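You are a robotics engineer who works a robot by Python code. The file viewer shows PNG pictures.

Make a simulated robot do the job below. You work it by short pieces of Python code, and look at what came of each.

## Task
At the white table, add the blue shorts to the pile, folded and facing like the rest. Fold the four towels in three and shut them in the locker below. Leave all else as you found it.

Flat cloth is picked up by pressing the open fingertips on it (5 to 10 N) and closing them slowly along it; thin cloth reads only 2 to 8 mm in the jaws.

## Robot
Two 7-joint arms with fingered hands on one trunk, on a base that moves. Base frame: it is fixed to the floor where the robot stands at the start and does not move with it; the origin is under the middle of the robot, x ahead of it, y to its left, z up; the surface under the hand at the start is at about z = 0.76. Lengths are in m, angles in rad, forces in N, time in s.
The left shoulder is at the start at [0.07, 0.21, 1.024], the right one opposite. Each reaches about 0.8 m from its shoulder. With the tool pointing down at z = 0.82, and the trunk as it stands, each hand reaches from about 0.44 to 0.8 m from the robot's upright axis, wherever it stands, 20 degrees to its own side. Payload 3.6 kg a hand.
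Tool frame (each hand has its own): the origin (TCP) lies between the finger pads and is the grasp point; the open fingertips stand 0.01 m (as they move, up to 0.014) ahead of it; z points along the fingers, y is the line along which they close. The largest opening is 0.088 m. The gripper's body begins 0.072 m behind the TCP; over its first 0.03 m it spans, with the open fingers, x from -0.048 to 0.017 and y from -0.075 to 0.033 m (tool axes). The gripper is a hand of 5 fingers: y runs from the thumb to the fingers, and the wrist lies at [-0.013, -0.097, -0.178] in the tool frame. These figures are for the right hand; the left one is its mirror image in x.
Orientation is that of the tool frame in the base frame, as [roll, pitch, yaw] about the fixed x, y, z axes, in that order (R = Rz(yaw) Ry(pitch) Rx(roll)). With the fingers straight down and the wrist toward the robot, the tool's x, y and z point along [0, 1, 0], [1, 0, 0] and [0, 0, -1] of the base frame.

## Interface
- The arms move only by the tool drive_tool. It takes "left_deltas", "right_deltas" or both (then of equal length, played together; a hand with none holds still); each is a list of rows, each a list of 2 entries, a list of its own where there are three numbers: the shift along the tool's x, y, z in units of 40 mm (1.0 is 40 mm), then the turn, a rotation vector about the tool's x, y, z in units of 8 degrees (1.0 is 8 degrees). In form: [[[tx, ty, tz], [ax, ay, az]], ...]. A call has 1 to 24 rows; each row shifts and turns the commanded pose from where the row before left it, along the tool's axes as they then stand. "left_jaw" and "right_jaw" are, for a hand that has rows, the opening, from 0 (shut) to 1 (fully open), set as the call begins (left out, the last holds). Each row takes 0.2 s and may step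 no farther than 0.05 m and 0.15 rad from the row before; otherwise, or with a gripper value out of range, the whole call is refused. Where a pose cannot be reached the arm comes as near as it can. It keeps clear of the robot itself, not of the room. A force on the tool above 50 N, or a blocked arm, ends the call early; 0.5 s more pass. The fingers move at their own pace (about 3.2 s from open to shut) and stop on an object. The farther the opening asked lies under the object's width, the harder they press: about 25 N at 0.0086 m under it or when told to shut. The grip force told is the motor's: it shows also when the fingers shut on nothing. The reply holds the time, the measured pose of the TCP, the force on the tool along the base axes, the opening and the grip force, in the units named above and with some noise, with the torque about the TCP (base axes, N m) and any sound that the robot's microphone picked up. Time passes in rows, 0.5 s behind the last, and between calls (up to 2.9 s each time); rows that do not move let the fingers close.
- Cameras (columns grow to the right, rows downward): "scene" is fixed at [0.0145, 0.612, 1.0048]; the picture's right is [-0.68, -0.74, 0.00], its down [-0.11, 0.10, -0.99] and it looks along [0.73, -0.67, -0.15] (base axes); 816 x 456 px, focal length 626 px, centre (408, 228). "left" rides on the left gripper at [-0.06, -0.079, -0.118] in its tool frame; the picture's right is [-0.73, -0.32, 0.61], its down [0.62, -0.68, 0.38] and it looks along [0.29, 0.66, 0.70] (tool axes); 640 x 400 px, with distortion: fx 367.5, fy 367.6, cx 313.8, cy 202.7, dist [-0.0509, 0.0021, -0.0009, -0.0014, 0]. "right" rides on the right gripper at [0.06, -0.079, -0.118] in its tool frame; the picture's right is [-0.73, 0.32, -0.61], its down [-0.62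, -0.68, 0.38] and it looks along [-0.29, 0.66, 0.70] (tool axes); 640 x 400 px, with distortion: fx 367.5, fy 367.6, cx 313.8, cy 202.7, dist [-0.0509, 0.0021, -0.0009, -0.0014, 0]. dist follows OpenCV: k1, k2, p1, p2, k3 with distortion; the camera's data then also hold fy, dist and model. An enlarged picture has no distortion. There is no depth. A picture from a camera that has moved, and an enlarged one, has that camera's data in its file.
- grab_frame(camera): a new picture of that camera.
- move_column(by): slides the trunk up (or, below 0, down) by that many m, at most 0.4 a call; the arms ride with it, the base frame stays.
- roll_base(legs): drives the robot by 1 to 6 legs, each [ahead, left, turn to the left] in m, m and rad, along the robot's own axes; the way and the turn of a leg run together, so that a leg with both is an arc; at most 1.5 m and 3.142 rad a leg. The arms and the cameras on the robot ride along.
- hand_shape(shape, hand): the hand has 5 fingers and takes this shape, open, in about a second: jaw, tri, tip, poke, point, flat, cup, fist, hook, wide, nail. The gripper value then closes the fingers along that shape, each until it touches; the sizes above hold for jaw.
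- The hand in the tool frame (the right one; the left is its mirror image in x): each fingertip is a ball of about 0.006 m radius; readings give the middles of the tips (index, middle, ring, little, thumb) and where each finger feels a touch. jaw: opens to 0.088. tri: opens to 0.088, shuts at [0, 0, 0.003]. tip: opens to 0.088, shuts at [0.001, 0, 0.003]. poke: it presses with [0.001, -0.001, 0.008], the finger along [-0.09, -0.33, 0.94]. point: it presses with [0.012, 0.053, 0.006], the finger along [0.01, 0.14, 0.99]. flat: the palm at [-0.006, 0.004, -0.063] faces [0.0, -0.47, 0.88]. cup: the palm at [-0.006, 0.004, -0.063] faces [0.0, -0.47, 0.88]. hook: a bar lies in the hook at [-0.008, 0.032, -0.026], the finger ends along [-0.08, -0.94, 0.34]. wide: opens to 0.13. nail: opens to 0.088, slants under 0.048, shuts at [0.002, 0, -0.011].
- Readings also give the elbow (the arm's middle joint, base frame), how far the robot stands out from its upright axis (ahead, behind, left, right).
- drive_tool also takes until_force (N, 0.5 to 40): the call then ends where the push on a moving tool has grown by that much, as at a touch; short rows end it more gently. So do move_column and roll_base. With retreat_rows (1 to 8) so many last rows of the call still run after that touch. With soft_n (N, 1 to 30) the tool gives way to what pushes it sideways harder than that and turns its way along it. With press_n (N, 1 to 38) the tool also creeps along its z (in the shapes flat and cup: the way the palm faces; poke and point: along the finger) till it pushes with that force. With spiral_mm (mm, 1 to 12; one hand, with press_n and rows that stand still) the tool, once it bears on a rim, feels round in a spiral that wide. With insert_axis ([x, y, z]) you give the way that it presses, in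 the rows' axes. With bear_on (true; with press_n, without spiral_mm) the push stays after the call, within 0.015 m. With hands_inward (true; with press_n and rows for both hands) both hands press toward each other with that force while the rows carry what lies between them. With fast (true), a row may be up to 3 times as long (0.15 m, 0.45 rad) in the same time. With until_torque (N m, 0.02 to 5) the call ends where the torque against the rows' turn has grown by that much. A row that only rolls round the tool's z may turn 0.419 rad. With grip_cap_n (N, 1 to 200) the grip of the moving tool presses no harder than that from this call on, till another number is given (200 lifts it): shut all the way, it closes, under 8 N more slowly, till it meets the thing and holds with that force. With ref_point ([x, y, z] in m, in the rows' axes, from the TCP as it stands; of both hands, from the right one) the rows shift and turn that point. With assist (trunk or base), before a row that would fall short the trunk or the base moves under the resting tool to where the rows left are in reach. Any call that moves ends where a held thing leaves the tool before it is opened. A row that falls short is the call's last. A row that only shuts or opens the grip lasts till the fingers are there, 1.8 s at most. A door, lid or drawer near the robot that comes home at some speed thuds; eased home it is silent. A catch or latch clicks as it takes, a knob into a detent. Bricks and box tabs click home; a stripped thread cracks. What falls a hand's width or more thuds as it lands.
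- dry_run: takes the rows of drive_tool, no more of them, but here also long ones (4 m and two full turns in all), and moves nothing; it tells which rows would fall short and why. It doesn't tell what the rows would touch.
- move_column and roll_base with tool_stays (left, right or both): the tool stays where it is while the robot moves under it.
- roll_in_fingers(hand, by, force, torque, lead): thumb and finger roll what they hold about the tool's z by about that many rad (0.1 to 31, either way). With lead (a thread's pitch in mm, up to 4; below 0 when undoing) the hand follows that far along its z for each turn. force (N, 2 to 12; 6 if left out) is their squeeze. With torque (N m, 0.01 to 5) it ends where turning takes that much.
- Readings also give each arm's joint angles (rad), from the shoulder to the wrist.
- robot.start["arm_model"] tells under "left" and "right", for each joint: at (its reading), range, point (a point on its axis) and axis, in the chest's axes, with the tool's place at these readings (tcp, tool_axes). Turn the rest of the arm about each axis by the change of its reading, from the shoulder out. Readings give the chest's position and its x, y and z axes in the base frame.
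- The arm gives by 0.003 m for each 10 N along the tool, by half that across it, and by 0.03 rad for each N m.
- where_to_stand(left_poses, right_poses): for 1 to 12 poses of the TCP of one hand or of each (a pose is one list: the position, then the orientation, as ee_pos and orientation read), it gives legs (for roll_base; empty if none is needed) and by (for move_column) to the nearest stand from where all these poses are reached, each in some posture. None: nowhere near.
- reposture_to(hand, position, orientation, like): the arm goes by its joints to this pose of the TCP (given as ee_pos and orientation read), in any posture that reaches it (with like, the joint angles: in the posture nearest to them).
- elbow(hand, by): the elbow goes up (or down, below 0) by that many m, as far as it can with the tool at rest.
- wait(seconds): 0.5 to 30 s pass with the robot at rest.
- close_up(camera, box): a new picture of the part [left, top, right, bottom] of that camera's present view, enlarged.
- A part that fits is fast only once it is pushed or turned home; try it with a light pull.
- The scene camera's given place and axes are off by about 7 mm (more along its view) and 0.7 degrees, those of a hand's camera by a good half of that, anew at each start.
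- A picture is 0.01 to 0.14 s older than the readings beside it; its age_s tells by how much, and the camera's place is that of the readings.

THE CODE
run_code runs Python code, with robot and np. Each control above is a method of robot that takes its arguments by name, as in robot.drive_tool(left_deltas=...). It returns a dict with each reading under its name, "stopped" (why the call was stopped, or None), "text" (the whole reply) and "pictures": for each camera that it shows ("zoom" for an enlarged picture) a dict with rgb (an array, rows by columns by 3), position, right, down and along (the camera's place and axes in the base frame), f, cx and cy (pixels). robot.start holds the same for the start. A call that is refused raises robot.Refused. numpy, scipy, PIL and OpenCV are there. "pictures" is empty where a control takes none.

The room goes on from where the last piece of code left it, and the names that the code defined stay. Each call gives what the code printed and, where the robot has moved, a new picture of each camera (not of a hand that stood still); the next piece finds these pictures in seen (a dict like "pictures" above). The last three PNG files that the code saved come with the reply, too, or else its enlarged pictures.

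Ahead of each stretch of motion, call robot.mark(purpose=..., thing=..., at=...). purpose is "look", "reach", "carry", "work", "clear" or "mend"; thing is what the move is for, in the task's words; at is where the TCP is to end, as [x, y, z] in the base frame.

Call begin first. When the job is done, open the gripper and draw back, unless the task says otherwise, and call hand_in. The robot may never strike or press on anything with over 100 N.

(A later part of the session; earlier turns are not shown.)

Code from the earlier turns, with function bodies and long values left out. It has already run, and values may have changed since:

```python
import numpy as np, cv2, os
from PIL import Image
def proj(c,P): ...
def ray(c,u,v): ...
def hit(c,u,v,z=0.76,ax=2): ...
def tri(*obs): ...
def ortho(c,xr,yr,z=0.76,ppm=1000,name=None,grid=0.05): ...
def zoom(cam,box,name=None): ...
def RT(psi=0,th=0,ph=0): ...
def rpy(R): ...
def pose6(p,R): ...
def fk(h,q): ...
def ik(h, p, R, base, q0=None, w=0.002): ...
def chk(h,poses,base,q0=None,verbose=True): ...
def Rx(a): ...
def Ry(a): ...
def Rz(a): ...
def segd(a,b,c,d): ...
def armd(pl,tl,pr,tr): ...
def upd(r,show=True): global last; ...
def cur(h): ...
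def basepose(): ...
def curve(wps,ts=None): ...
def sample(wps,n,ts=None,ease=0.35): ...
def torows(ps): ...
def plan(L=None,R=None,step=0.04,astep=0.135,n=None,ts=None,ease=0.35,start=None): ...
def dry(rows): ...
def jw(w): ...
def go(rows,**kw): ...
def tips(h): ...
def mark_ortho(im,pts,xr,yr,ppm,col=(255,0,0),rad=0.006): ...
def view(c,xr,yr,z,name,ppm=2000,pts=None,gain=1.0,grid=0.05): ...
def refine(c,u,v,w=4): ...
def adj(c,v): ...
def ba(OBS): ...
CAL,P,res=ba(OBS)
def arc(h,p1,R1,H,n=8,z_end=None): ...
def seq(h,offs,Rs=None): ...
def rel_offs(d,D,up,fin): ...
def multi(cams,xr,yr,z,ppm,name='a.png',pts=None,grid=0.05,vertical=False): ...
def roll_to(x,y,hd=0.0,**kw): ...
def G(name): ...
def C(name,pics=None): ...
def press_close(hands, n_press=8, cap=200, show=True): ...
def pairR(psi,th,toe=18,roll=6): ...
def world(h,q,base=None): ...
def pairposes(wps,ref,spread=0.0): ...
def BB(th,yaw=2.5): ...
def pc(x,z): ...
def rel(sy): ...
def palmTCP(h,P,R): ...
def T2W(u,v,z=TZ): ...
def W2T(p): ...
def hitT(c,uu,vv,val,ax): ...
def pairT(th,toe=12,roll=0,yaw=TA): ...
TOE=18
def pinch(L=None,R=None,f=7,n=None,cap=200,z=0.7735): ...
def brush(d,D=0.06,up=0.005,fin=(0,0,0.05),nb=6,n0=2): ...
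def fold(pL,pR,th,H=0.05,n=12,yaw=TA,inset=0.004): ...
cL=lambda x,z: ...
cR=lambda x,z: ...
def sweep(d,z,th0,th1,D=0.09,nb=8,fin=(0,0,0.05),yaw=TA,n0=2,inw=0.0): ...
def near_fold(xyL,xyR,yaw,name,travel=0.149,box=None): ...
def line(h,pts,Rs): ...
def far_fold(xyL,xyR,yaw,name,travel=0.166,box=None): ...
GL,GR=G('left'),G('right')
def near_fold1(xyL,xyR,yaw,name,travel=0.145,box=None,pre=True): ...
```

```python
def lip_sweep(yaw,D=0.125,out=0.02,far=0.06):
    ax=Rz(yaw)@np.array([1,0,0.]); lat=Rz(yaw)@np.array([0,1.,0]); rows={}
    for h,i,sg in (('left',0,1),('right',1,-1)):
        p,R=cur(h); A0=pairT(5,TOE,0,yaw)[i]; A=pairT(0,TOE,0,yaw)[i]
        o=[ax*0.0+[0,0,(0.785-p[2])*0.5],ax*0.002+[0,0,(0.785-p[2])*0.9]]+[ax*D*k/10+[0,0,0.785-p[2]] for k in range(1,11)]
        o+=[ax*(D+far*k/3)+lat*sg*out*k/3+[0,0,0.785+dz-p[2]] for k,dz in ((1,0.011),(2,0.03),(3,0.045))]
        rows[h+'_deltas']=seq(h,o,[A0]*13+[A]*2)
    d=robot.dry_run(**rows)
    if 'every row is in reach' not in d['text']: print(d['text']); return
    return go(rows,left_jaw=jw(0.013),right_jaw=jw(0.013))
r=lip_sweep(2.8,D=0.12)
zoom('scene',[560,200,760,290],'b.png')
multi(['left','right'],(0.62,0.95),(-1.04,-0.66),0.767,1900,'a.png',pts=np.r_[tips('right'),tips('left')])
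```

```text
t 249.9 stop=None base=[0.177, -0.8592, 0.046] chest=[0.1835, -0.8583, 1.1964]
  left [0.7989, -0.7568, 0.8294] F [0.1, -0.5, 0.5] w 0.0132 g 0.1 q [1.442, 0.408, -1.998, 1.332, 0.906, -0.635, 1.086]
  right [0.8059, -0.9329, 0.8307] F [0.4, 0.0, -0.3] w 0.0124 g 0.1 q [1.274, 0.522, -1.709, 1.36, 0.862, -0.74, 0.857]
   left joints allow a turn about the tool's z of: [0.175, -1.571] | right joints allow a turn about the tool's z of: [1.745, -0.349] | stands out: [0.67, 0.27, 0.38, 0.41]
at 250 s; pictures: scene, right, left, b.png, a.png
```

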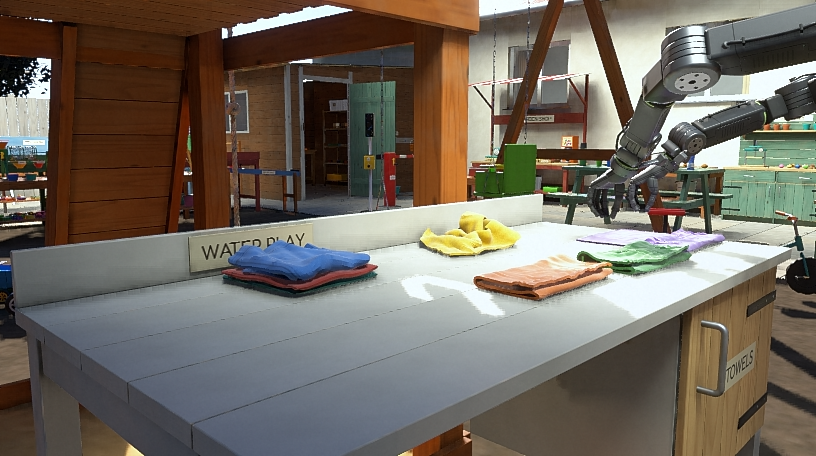

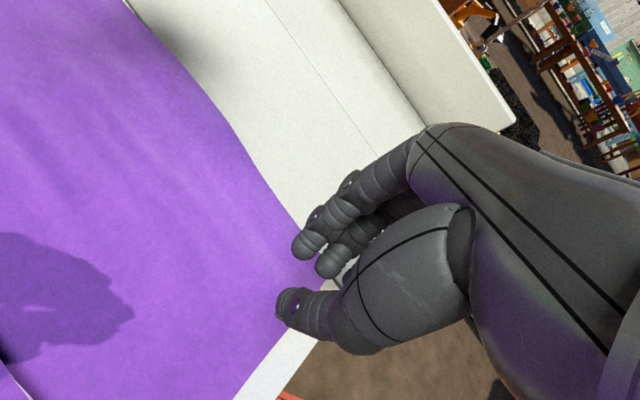

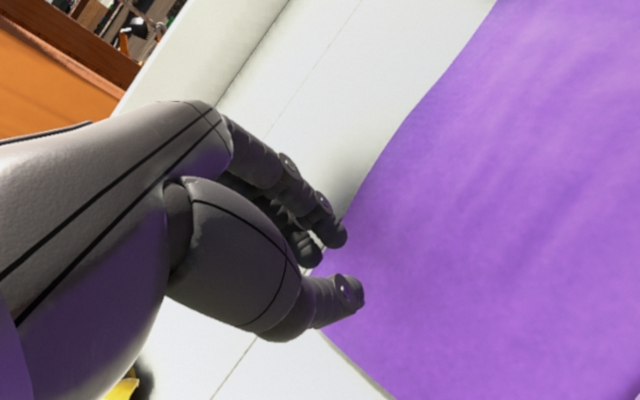

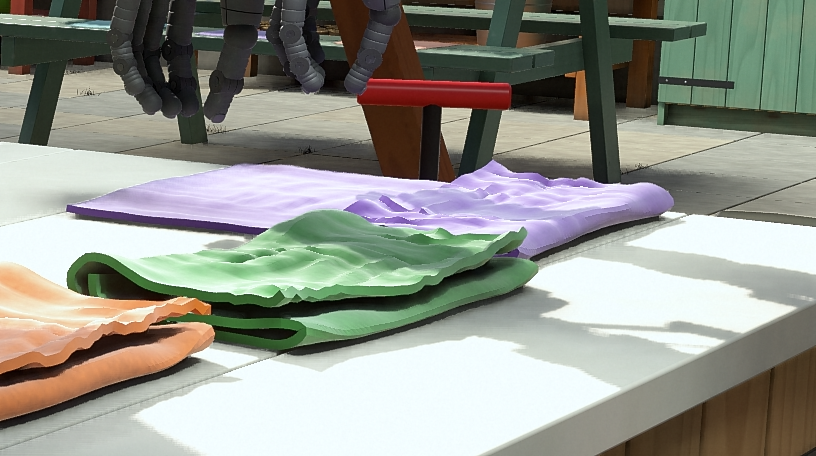

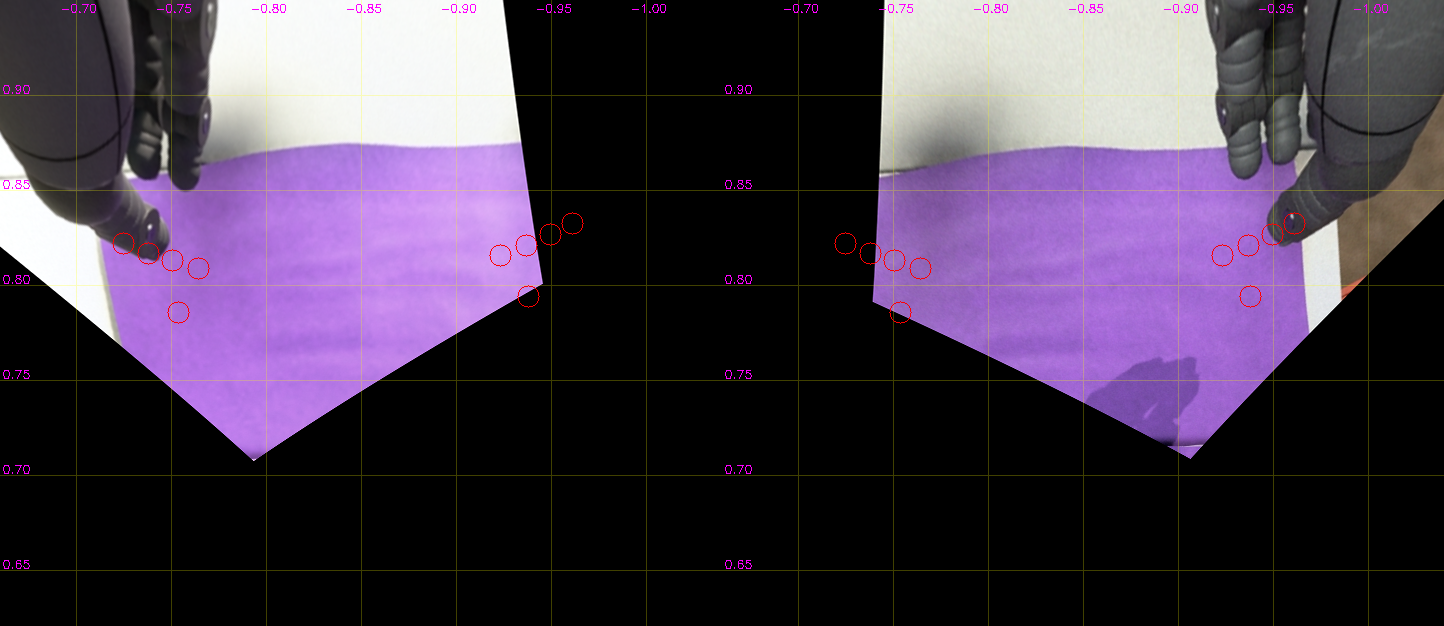

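```python
r=far_fold([0.830,-0.743],[0.845,-0.929],4.0,'purple towel',travel=0.169,box=[560,200,760,290])
multi(['left','right'],(0.52,0.82),(-1.04,-0.66),0.777,1900,'c.png')
```

```text
t 251.2 stop=None base=[0.177, -0.8592, 0.046] chest=[0.1841, -0.8581, 1.1951]
  left [0.8303, -0.7429, 0.8007] F [-0.1, -0.1, 0.6] w 0.0288 g 0.1 q [1.386, 0.318, -2.028, 1.075, 1.066, -0.524, 0.929]
  right [0.8455, -0.9286, 0.7995] F [0.1, -0.3, 0.3] w 0.0265 g 0.0 q [1.229, 0.374, -1.703, 1.025, 1.037, -0.606, 0.616]
   left joints allow a turn about the tool's z of: [0.0, -1.222] | right joints allow a turn about the tool's z of: [1.222, 0.0] | stands out: [0.72, 0.27, 0.36, 0.36]
t 253.0 stop=None base=[0.177, -0.8592, 0.046] chest=[0.1809, -0.8582, 1.1952]
  left [0.8292, -0.7437, 0.7726] F [-0.3, 0.2, 6.6] w 0.0283 g 0.0 q [1.311, 0.274, -2.018, 0.963, 1.063, -0.475, 0.895]
  right [0.8451, -0.9291, 0.7719] F [-0.3, -0.4, 8.9] w 0.0292 g 0.0 q [1.173, 0.318, -1.696, 0.904, 1.052, -0.546, 0.548]
   left_mean force: [0.31, 0.46, 5.38] | right_mean force: [0.15, -0.26, 10.39] | left joints allow a turn about the tool's z of: [0.0, -1.047] | right joints allow a turn about the tool's z of: [1.047, 0.0] | stands out: [0.72, 0.27, 0.35, 0.35]
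t 256.6 stop=None base=[0.177, -0.8592, 0.046] chest=[0.1811, -0.8585, 1.1952]
  left [0.8295, -0.7452, 0.7744] F [0.7, -2.5, 6.8] w 0.0 g 25.1 q [1.314, 0.274, -2.016, 0.969, 1.063, -0.478, 0.895]
  right [0.845, -0.9288, 0.7729] F [-1.8, 1.1, 6.6] w 0.0 g 24.6 q [1.175, 0.318, -1.695, 0.908, 1.054, -0.552, 0.546]
   left_mean force: [0.9, -2.64, 6.85] | right_mean force: [-1.06, 1.02, 6.97] | left joints allow a turn about the tool's z of: [0.0, -1.047] | right joints allow a turn about the tool's z of: [1.222, 0.0] | stands out: [0.7, 0.27, 0.35, 0.35]
left gap index/middle [0.001 0.003] thumb [-0.002 -0.007  0.003] index [-0.005  0.005  0.004]
right gap index/middle [0.002 0.002] thumb [ 0.    -0.007  0.003] index [0.005 0.006 0.003]
t 260.5 stop=None base=[0.177, -0.8592, 0.046] chest=[0.1824, -0.8584, 1.195]
  left [0.6614, -0.759, 0.799] F [0.5, -0.7, 0.5] w 0.0 g 24.9 q [1.215, 0.634, -1.981, 1.937, 0.07, -1.072, 1.648]
  right [0.6762, -0.9379, 0.7994] F [-0.2, 0.2, 1.3] w 0.0 g 25.0 q [0.965, 0.766, -1.653, 1.932, 0.086, -0.951, 1.325]
   left joints allow a turn about the tool's z of: [5.934, -0.349] | right joints allow a turn about the tool's z of: [0.524, -1.047] | stands out: [0.53, 0.27, 0.44, 0.47]
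t 263.7 stop=None base=[0.177, -0.8592, 0.046] chest=[0.1822, -0.8584, 1.1959]
  left [0.5624, -0.7653, 0.843] F [-0.2, 0.3, -0.4] w 0.0174 g 0.0 q [1.372, 0.712, -1.983, 2.238, 0.559, -1.15, 1.557]
  right [0.5762, -0.9444, 0.8425] F [0.6, -0.3, -1.2] w 0.0178 g 0.1 q [1.115, 0.866, -1.696, 2.244, 0.55, -1.164, 1.267]
   left joints allow a turn about the tool's z of: [0.873, -1.92] | right joints allow a turn about the tool's z of: [1.92, -3.665] | stands out: [0.45, 0.27, 0.46, 0.49]
at 264 s; pictures: scene, right, left, a.png, b.png, c.png
```

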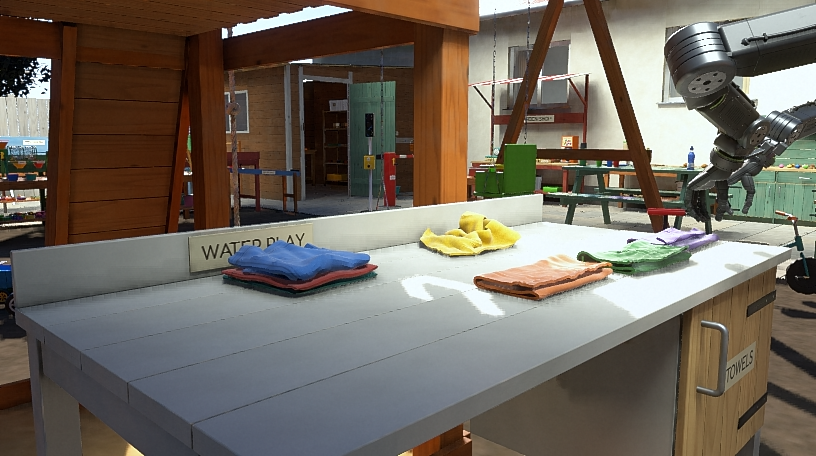

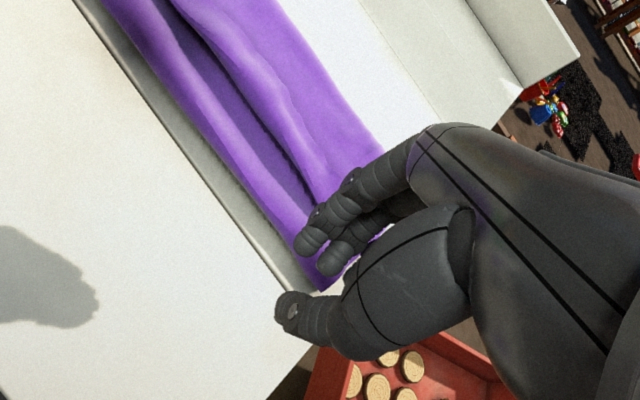

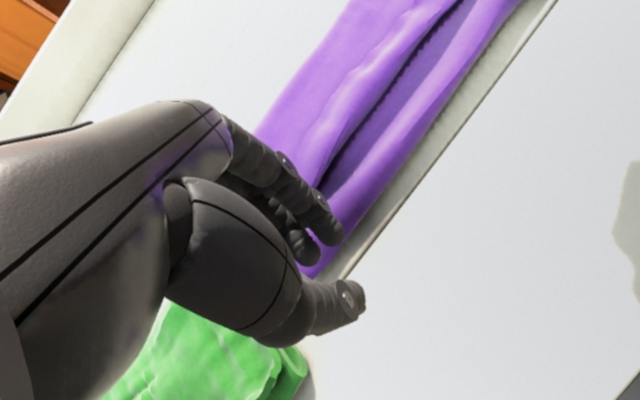

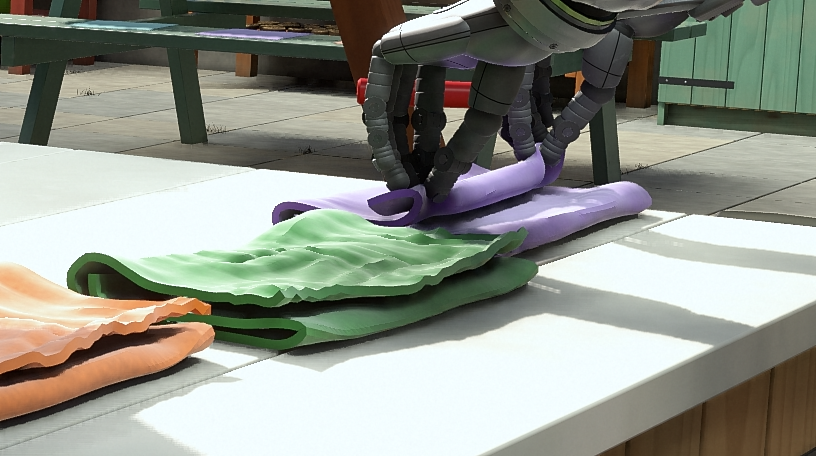

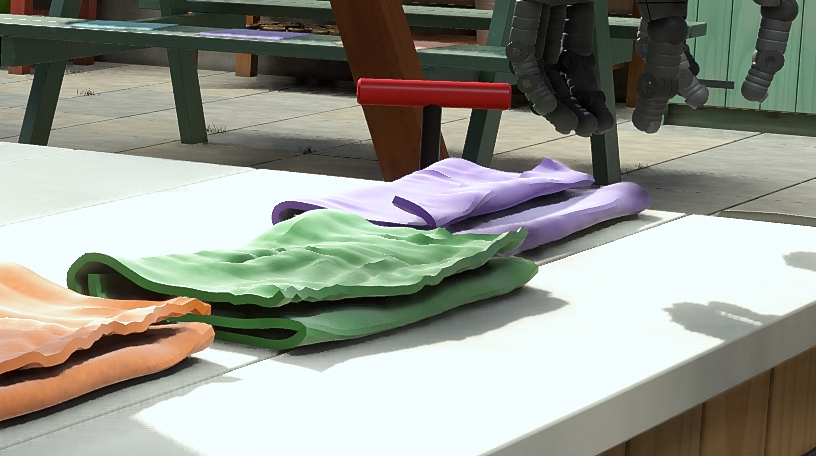

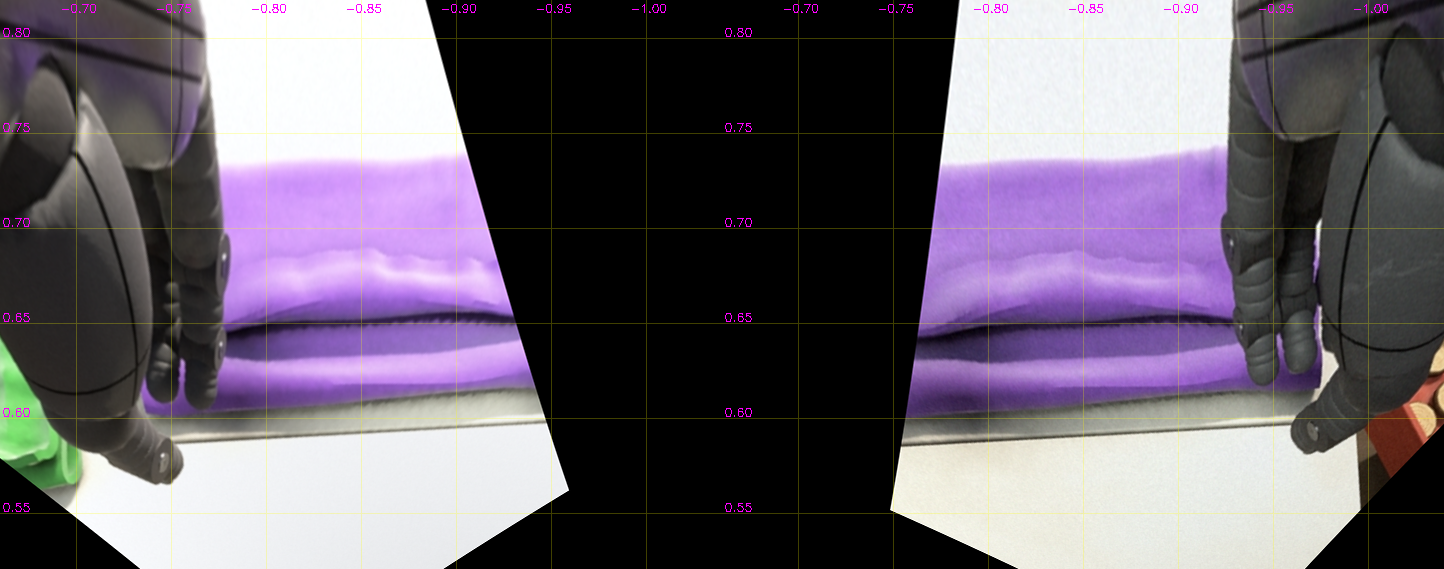

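```python
def back_sweep(x0,yc,yaw,name,z=0.7885,D=0.13,half=0.068):
    ax=Rz(yaw)@np.array([1,0,0.]); lat=Rz(yaw)@np.array([0,1.,0]); c=np.array([x0,yc,0]); W={}
    for h,i,sg,k in (('left',0,1,'L'),('right',1,-1,'R')):
        A=pairT(-4,TOE,0,yaw)[i]; b=c+lat*sg*half
        W[k]=[(b-ax*0.03+[0,0,0.83],A),(b+[0,0,0.812],A),(b+[0,0,z+0.001],A)]
    rows,ps=plan(**W,step=0.028,ease=0.2)
    for h,i,sg in (('left',0,1),('right',1,-1)):
        A=pairT(-4,TOE,0,yaw)[i]; b=c+lat*sg*half
        pts=[b-ax*D*k/10+[0,0,z+max(0,k-6)*0.0008] for k in range(1,11)]+[b-ax*(D+0.01)+[0,0,z+0.018],b-ax*(D+0.016)+[0,0,z+0.038],b-ax*(D+0.018)+[0,0,z+0.058]]
        rows[h+'_deltas']+=torows([ps[h][-1]]+[(p,A) for p in pts])
    d=dry(rows)
    if 'every row is in reach' not in d['text']: return
    robot.mark(purpose='mend',thing=name,at=list(map(float,pts[-1])))
    return go(rows,left_jaw=jw(0.013),right_jaw=jw(0.013))
r=back_sweep(0.716,-0.846,4.0,'purple towel')
zoom('scene',[560,200,760,290],'b.png')
multi(['left','right'],(0.52,0.82),(-1.04,-0.66),0.777,1900,'c.png')
```

```text
dry 20 every row is in reach
left fingertips at the last pose, as now bent (base frame): [[0.575, -0.797, 0.843], [0.578, -0.783, 0.843], [0.583, -0.77, 0.845], [0.588, -0.758, 0.855], [0.548, -0.785, 0.846]]
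right fingertips at the last pose, as now bent (base frame): [[0.584, -0.914, 0.843], [0.589, -0.927, 0.842], [0.594, -0.94, 0.844], [0.602, -0.951, 0.855], [0.559, -0.929, 0.846]]
t 268.3 stop=None base=[0.177, -0.8592, 0.046] chest=[0.1822, -0.8585, 1.1961]
  left [0.563, -0.7887, 0.8467] F [0.1, -0.4, -0.1] w 0.0139 g 0.0 q [1.33, 0.637, -1.96, 2.246, 0.461, -1.248, 1.621]
  right [0.5732, -0.9241, 0.8468] F [0.2, 0.3, -0.6] w 0.0126 g 0.1 q [1.066, 0.808, -1.669, 2.267, 0.449, -1.237, 1.304]
   left joints allow a turn about the tool's z of: [1.047, -0.175] | right joints allow a turn about the tool's z of: [0.175, -4.014] | stands out: [0.44, 0.27, 0.44, 0.48]
at 268 s; pictures: scene, right, left, b.png, c.png
```

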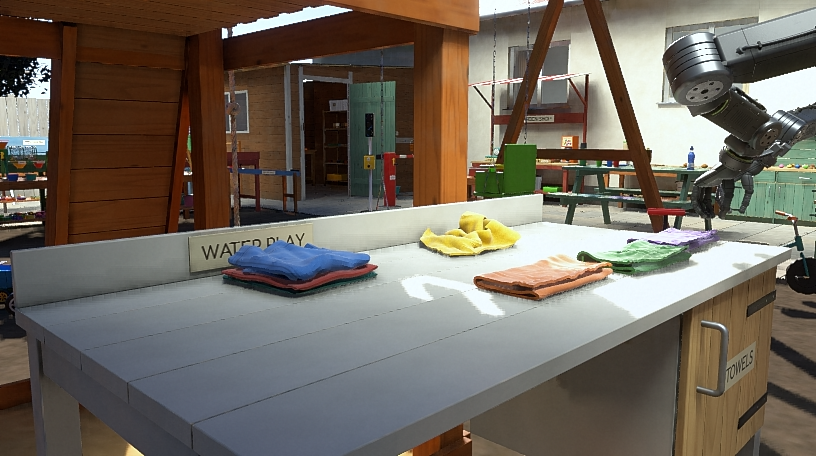

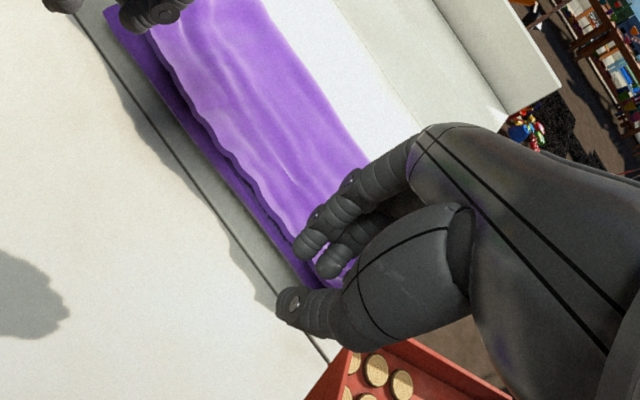

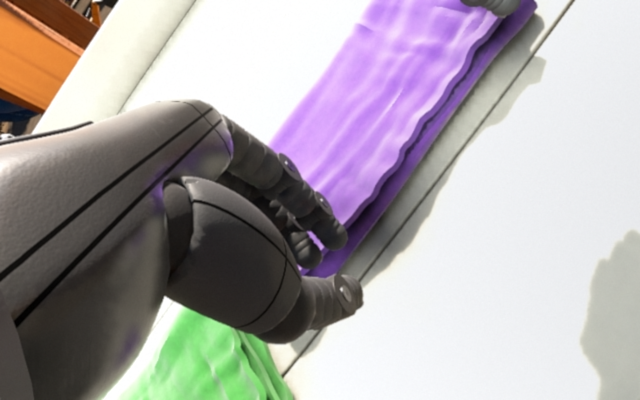

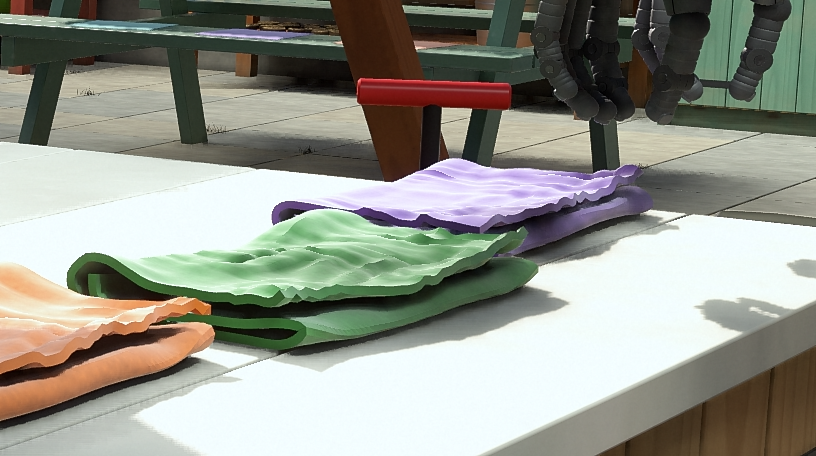

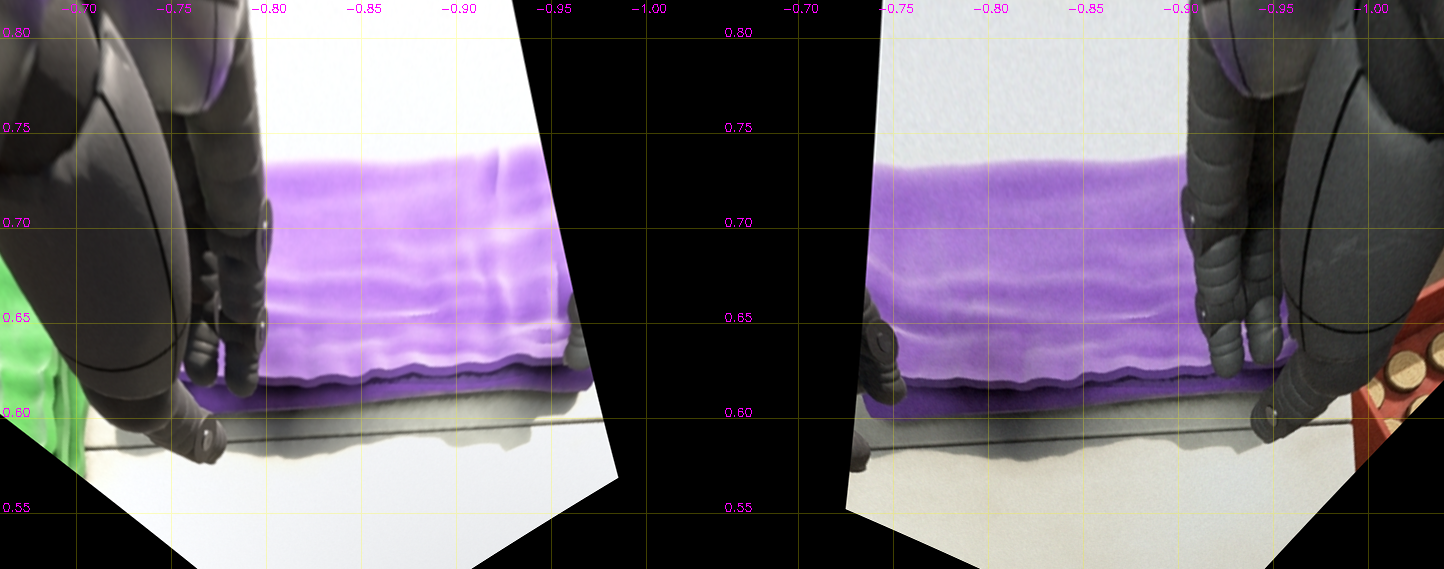

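```python
robot.mark(purpose='reach',thing='yellow towel',at=[0.84,-0.56,0.93])
r=roll_to(0.215,-0.44,np.radians(2.5))
if r['stopped'] is None:
    A,B=pairT(-5,24,0,2.5)
    rows,ps=plan(L=[([0.72,-0.34,0.92],A),([0.84,-0.31,0.92],A)],R=[([0.73,-0.545,0.92],B),([0.85,-0.575,0.92],B)],step=0.038,ease=0.5)
    d=dry(rows)
    if 'every row is in reach' in d['text']:
        r=go(rows,left_jaw=jw(0.03),right_jaw=jw(0.03))
    YL,YR=G('left'),G('right')
```

```text
t 271.1 stop=None base=[0.2194, -0.4399, 0.046] chest=[0.22, -0.4418, 1.1961]
  left [0.6007, -0.371, 0.8468] F [-0.2, 0.2, 0.1] w 0.0139 g 0.1 q [1.33, 0.635, -1.96, 2.246, 0.463, -1.25, 1.618]
  right [0.6109, -0.5063, 0.8466] F [0.6, 0.7, -0.2] w 0.0126 g 0.0 q [1.066, 0.808, -1.669, 2.267, 0.449, -1.237, 1.304]
   stands out: [0.44, 0.27, 0.44, 0.48]
dry 9 every row is in reach
left fingertips at the last pose, as now bent (base frame): [[0.849, -0.318, 0.916], [0.854, -0.305, 0.916], [0.86, -0.292, 0.918], [0.868, -0.281, 0.927], [0.827, -0.304, 0.919]]
right fingertips at the last pose, as now bent (base frame): [[0.858, -0.564, 0.916], [0.864, -0.576, 0.916], [0.872, -0.588, 0.918], [0.879, -0.599, 0.928], [0.838, -0.579, 0.918]]
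t 273.6 stop=None base=[0.2195, -0.4397, 0.046] chest=[0.2215, -0.4396, 1.1955]
  left [0.8398, -0.3088, 0.9201] F [-0.4, 0.2, 0.2] w 0.0309 g 0.2 q [1.564, 0.541, -1.852, 1.388, 1.335, -0.766, 0.583]
  right [0.8507, -0.5736, 0.92] F [0.0, 0.5, -0.6] w 0.0313 g 0.0 q [1.365, 0.688, -1.532, 1.408, 1.253, -0.909, 0.387]
   left joints allow a turn about the tool's z of: [1.047, -1.745] | right joints allow a turn about the tool's z of: [1.745, -1.047] | stands out: [0.69, 0.27, 0.42, 0.45]
at 274 s; pictures: scene, right, left
```

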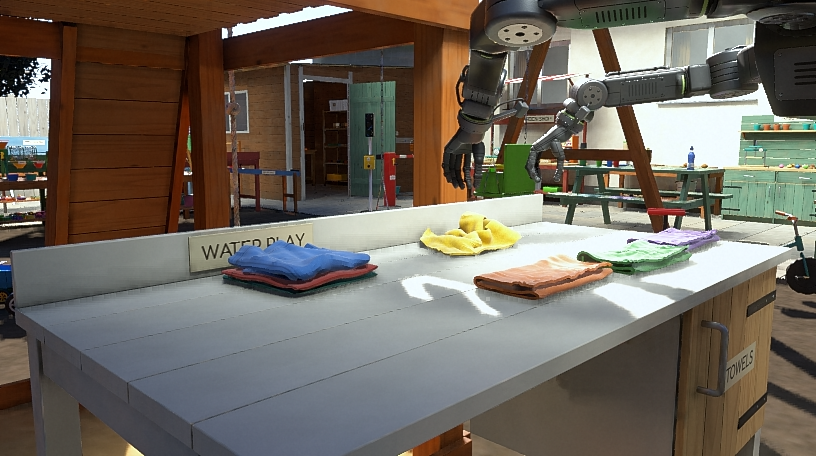

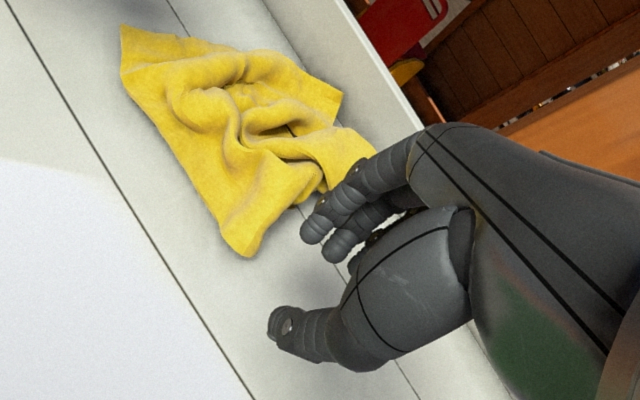

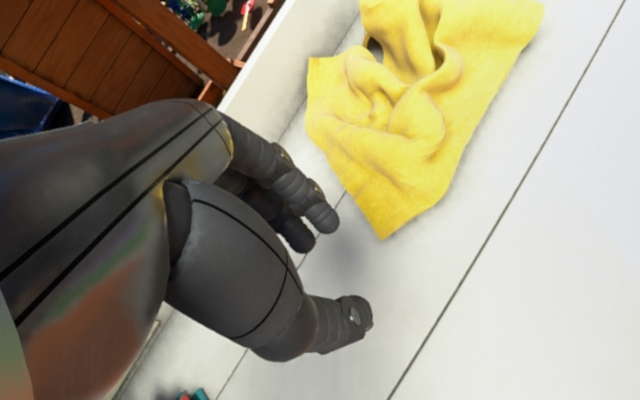

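```python
yr=adj(zoom('right',[90,10,410,270],'a.png'),CAL['right'])
yl=adj(zoom('left',[280,0,570,250],'b.png'),CAL['left'])
multi([yl,yr],(0.85,1.12),(-0.62,-0.29),0.772,2400,'c.png')
```

```text
at 274 s; pictures: a.png, b.png, c.png
```

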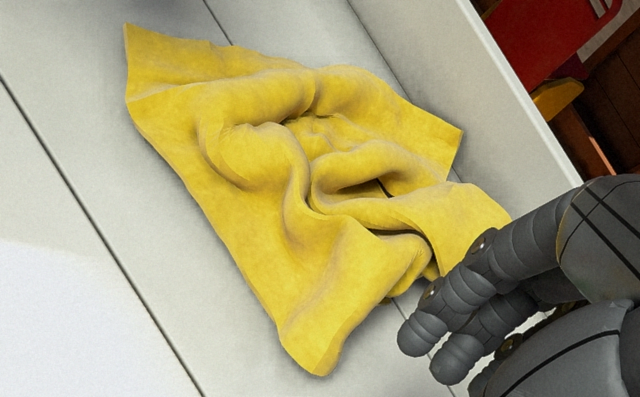

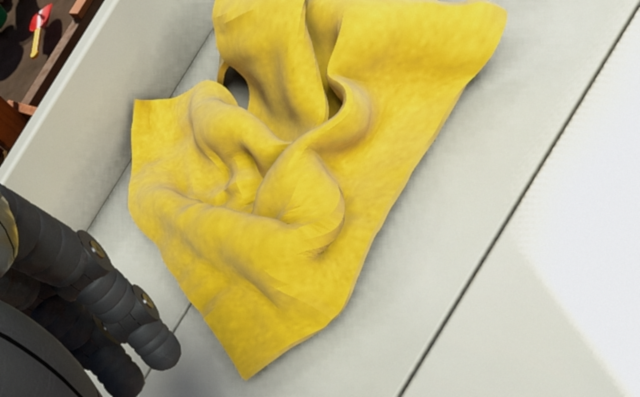

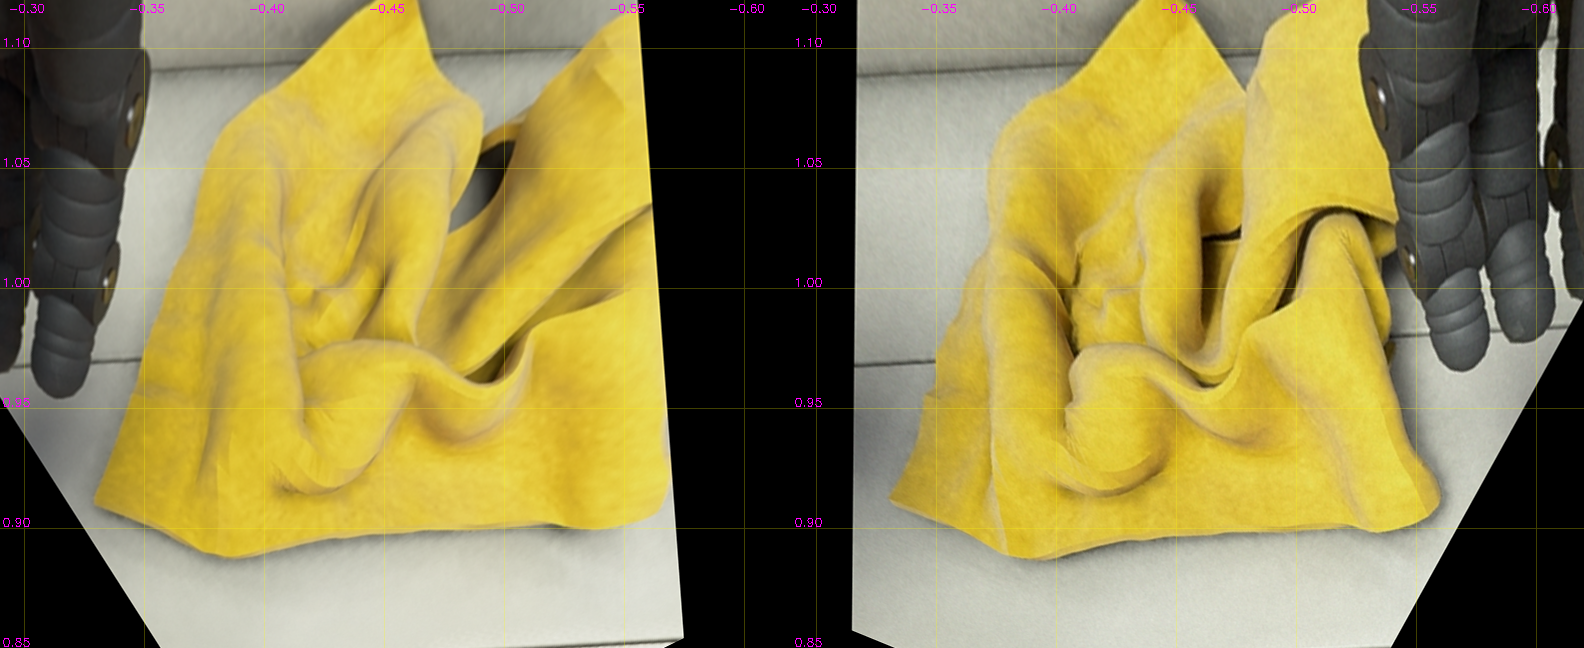

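```python
y1=adj(zoom('right',[205,140,375,270],'a.png'),CAL['right'])
y2=adj(zoom('scene',[455,205,535,260],'b.png'),CAL['scene'])
y3=adj(zoom('scene',[412,205,492,260],'c.png'),CAL['scene'])
print('near left',tri((yl,247,380),(yr,125,23)))
print('far left',tri((yl,135,100),(yr,463,132)))
print('near right',tri((yl,503,15),(yr,322,376)))
print('bend',tri((yl,340,312),(yr,127,105)))
```

```text
near left (array([ 0.912, -0.329,  0.77 ]), [np.float64(0.0010806707125715542), np.float64(0.0010806707125710449)])
far left (array([ 1.107, -0.453,  0.79 ]), [np.float64(0.0004152387418921484), np.float64(0.0004152387418920169)])
near right (array([ 0.907, -0.559,  0.775]), [np.float64(0.001303572525971019), np.float64(0.0013035725259715016)])
bend (array([ 0.887, -0.384,  0.776]), [np.float64(0.0004939614860341209), np.float64(0.0004939614860339666)])
at 274 s; pictures: a.png, b.png, c.png
```

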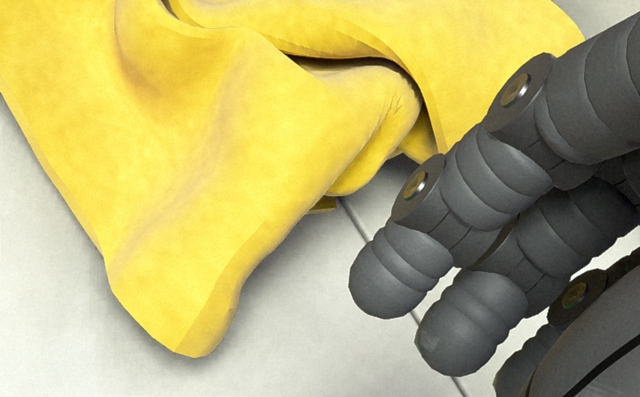

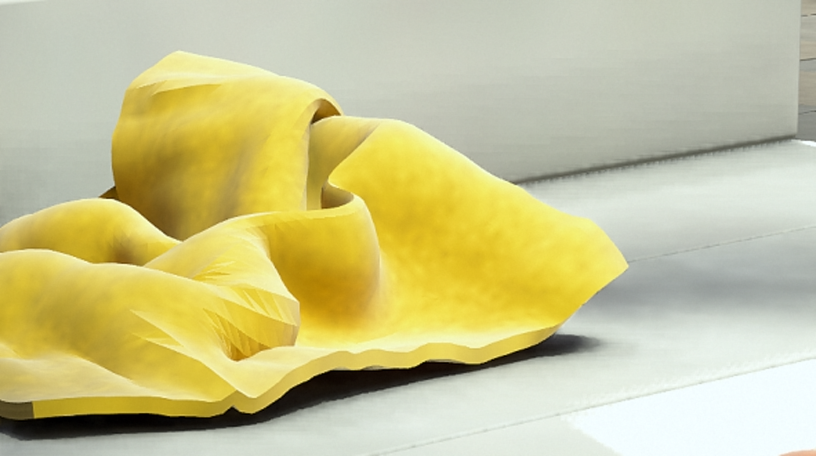

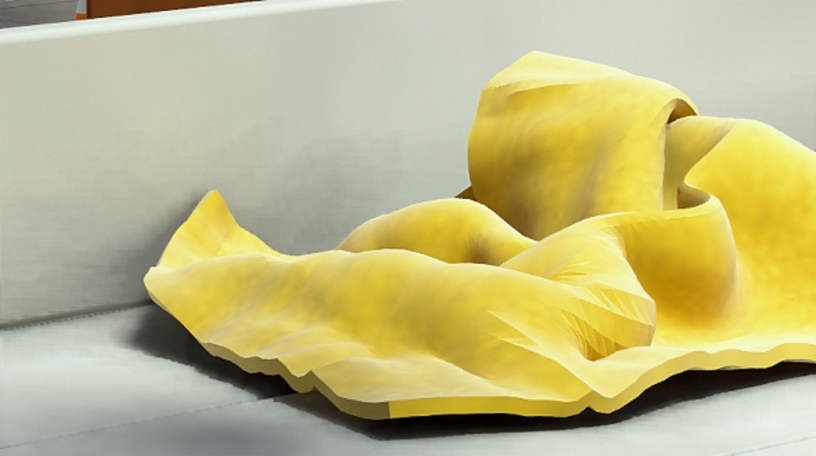

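```python
robot.mark(purpose='reach',thing='yellow towel',at=[0.934,-0.358,0.772])
r=roll_to(0.285,-0.40,np.radians(2.5))
if r['stopped'] is None:
    r=upd(robot.move_column(by=-0.06))
    RY=RT(-35)
    rows,ps=plan(L=[([0.934,-0.358,0.812],RY)],R=[([0.885,-0.56,0.90],pairT(-5,30,0,2.5)[1])],step=0.022,ease=0.4)
    d=dry(rows)
    if 'every row is in reach' in d['text']:
        r=go(rows,left_jaw=jw(0.028))
        multi(['left','right'],(0.85,1.12),(-0.55,-0.27),0.772,2400,'a.png',pts=tips('left'))
```

```text
t 275.5 stop=None base=[0.2829, -0.3992, 0.037] chest=[0.2862, -0.4006, 1.1955]
  left [0.9053, -0.2711, 0.9197] F [-0.8, 0.2, 0.4] w 0.0309 g 0.1 q [1.562, 0.539, -1.852, 1.384, 1.335, -0.766, 0.583]
  right [0.9146, -0.5359, 0.9201] F [0.3, -0.3, -0.7] w 0.0313 g 0.1 q [1.365, 0.689, -1.532, 1.412, 1.251, -0.909, 0.389]
   stands out: [0.69, 0.27, 0.42, 0.45]
t 277.0 stop=None base=[0.2829, -0.3992, 0.037] chest=[0.2859, -0.4005, 1.1376]
  left [0.9048, -0.2712, 0.8603] F [-0.2, 0.0, 0.9] w 0.0309 g 0.1 q [1.553, 0.539, -1.843, 1.384, 1.326, -0.768, 0.583]
  right [0.9141, -0.536, 0.8606] F [0.4, 0.0, 0.1] w 0.0313 g 0.1 q [1.358, 0.689, -1.525, 1.412, 1.244, -0.911, 0.387]
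   stands out: [0.69, 0.27, 0.42, 0.45]
dry 6 every row is in reach
left fingertips at the last pose, as now bent (base frame): [[0.948, -0.374, 0.809], [0.957, -0.362, 0.809], [0.965, -0.352, 0.812], [0.973, -0.342, 0.822], [0.916, -0.345, 0.81]]
right fingertips at the last pose, as now bent (base frame): [[0.899, -0.544, 0.895], [0.907, -0.556, 0.895], [0.915, -0.568, 0.897], [0.924, -0.578, 0.906], [0.866, -0.571, 0.899]]
t 279.5 stop=None base=[0.2829, -0.3992, 0.037] chest=[0.2862, -0.4009, 1.1376]
  left [0.9337, -0.3577, 0.8113] F [0.2, 0.3, 0.0] w 0.029 g 0.0 q [1.398, 0.274, -1.784, 1.065, 1.377, -0.627, 0.267]
  right [0.885, -0.5595, 0.8993] F [0.8, 0.3, -0.3] w 0.0313 g 0.1 q [1.395, 0.831, -1.478, 1.573, 1.346, -0.967, 0.265]
   left joints allow a turn about the tool's z of: [0.0, -1.571] | right joints allow a turn about the tool's z of: [1.92, -1.047] | stands out: [0.71, 0.27, 0.34, 0.49]
at 280 s; pictures: scene, right, left, a.png
```

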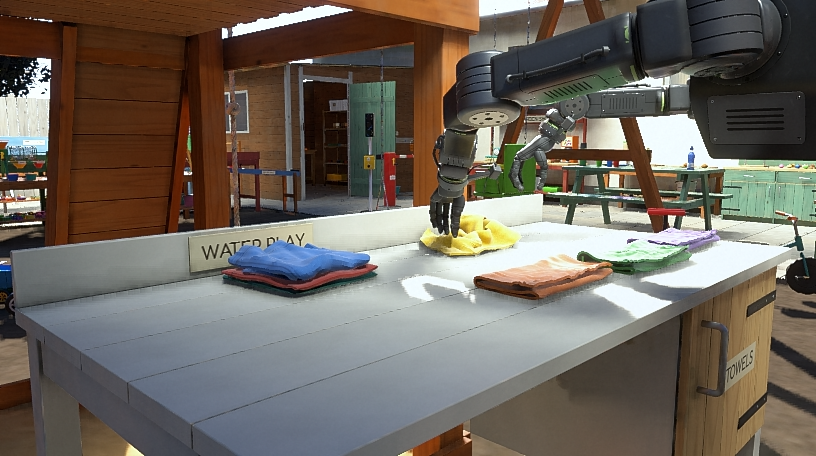

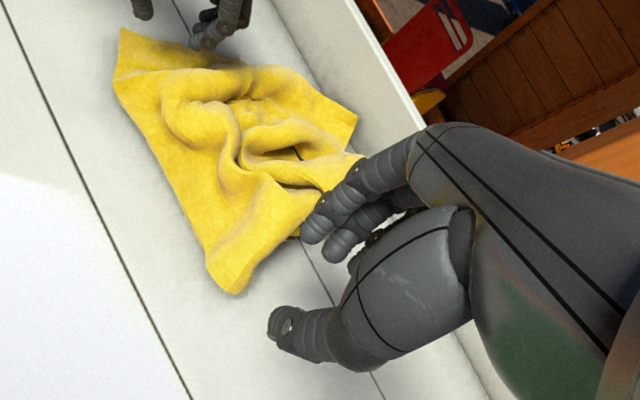

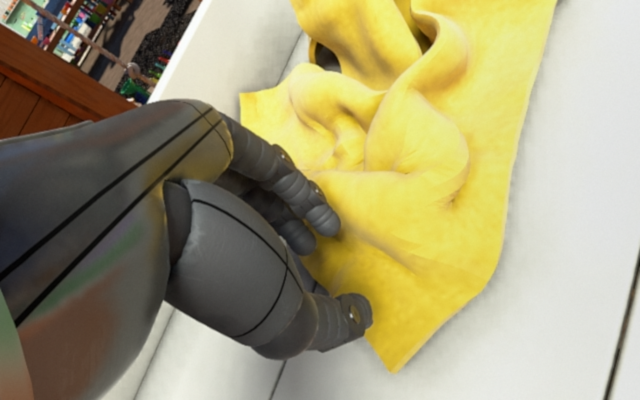

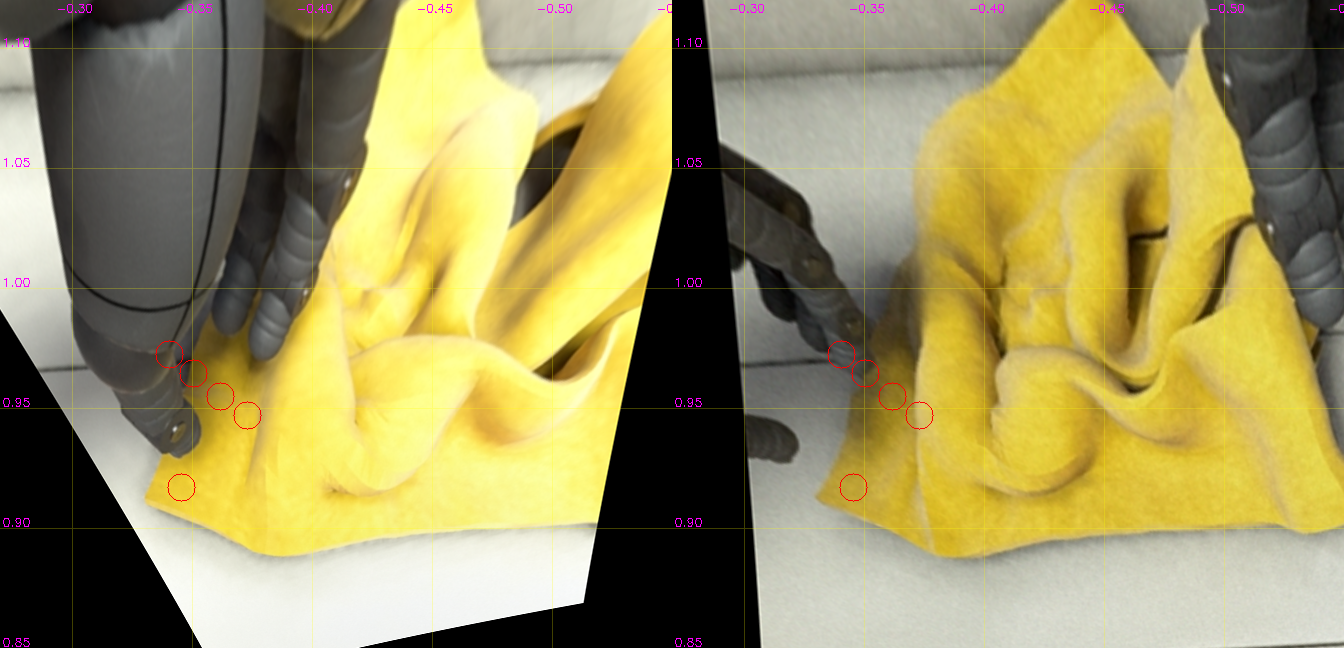

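```python
import inspect
cs=G('scene'); cl=G('left'); cr=G('right')
multi([cl,cr],(0.4,1.15),(-0.7,0.2),0.765,900,'a.png')
Image.fromarray(cs['rgb']).save('b.png')
Image.fromarray(np.hstack([cl['rgb'],cr['rgb']])).save('c.png')
```

```text
at 280 s; pictures: a.png, b.png, c.png
```

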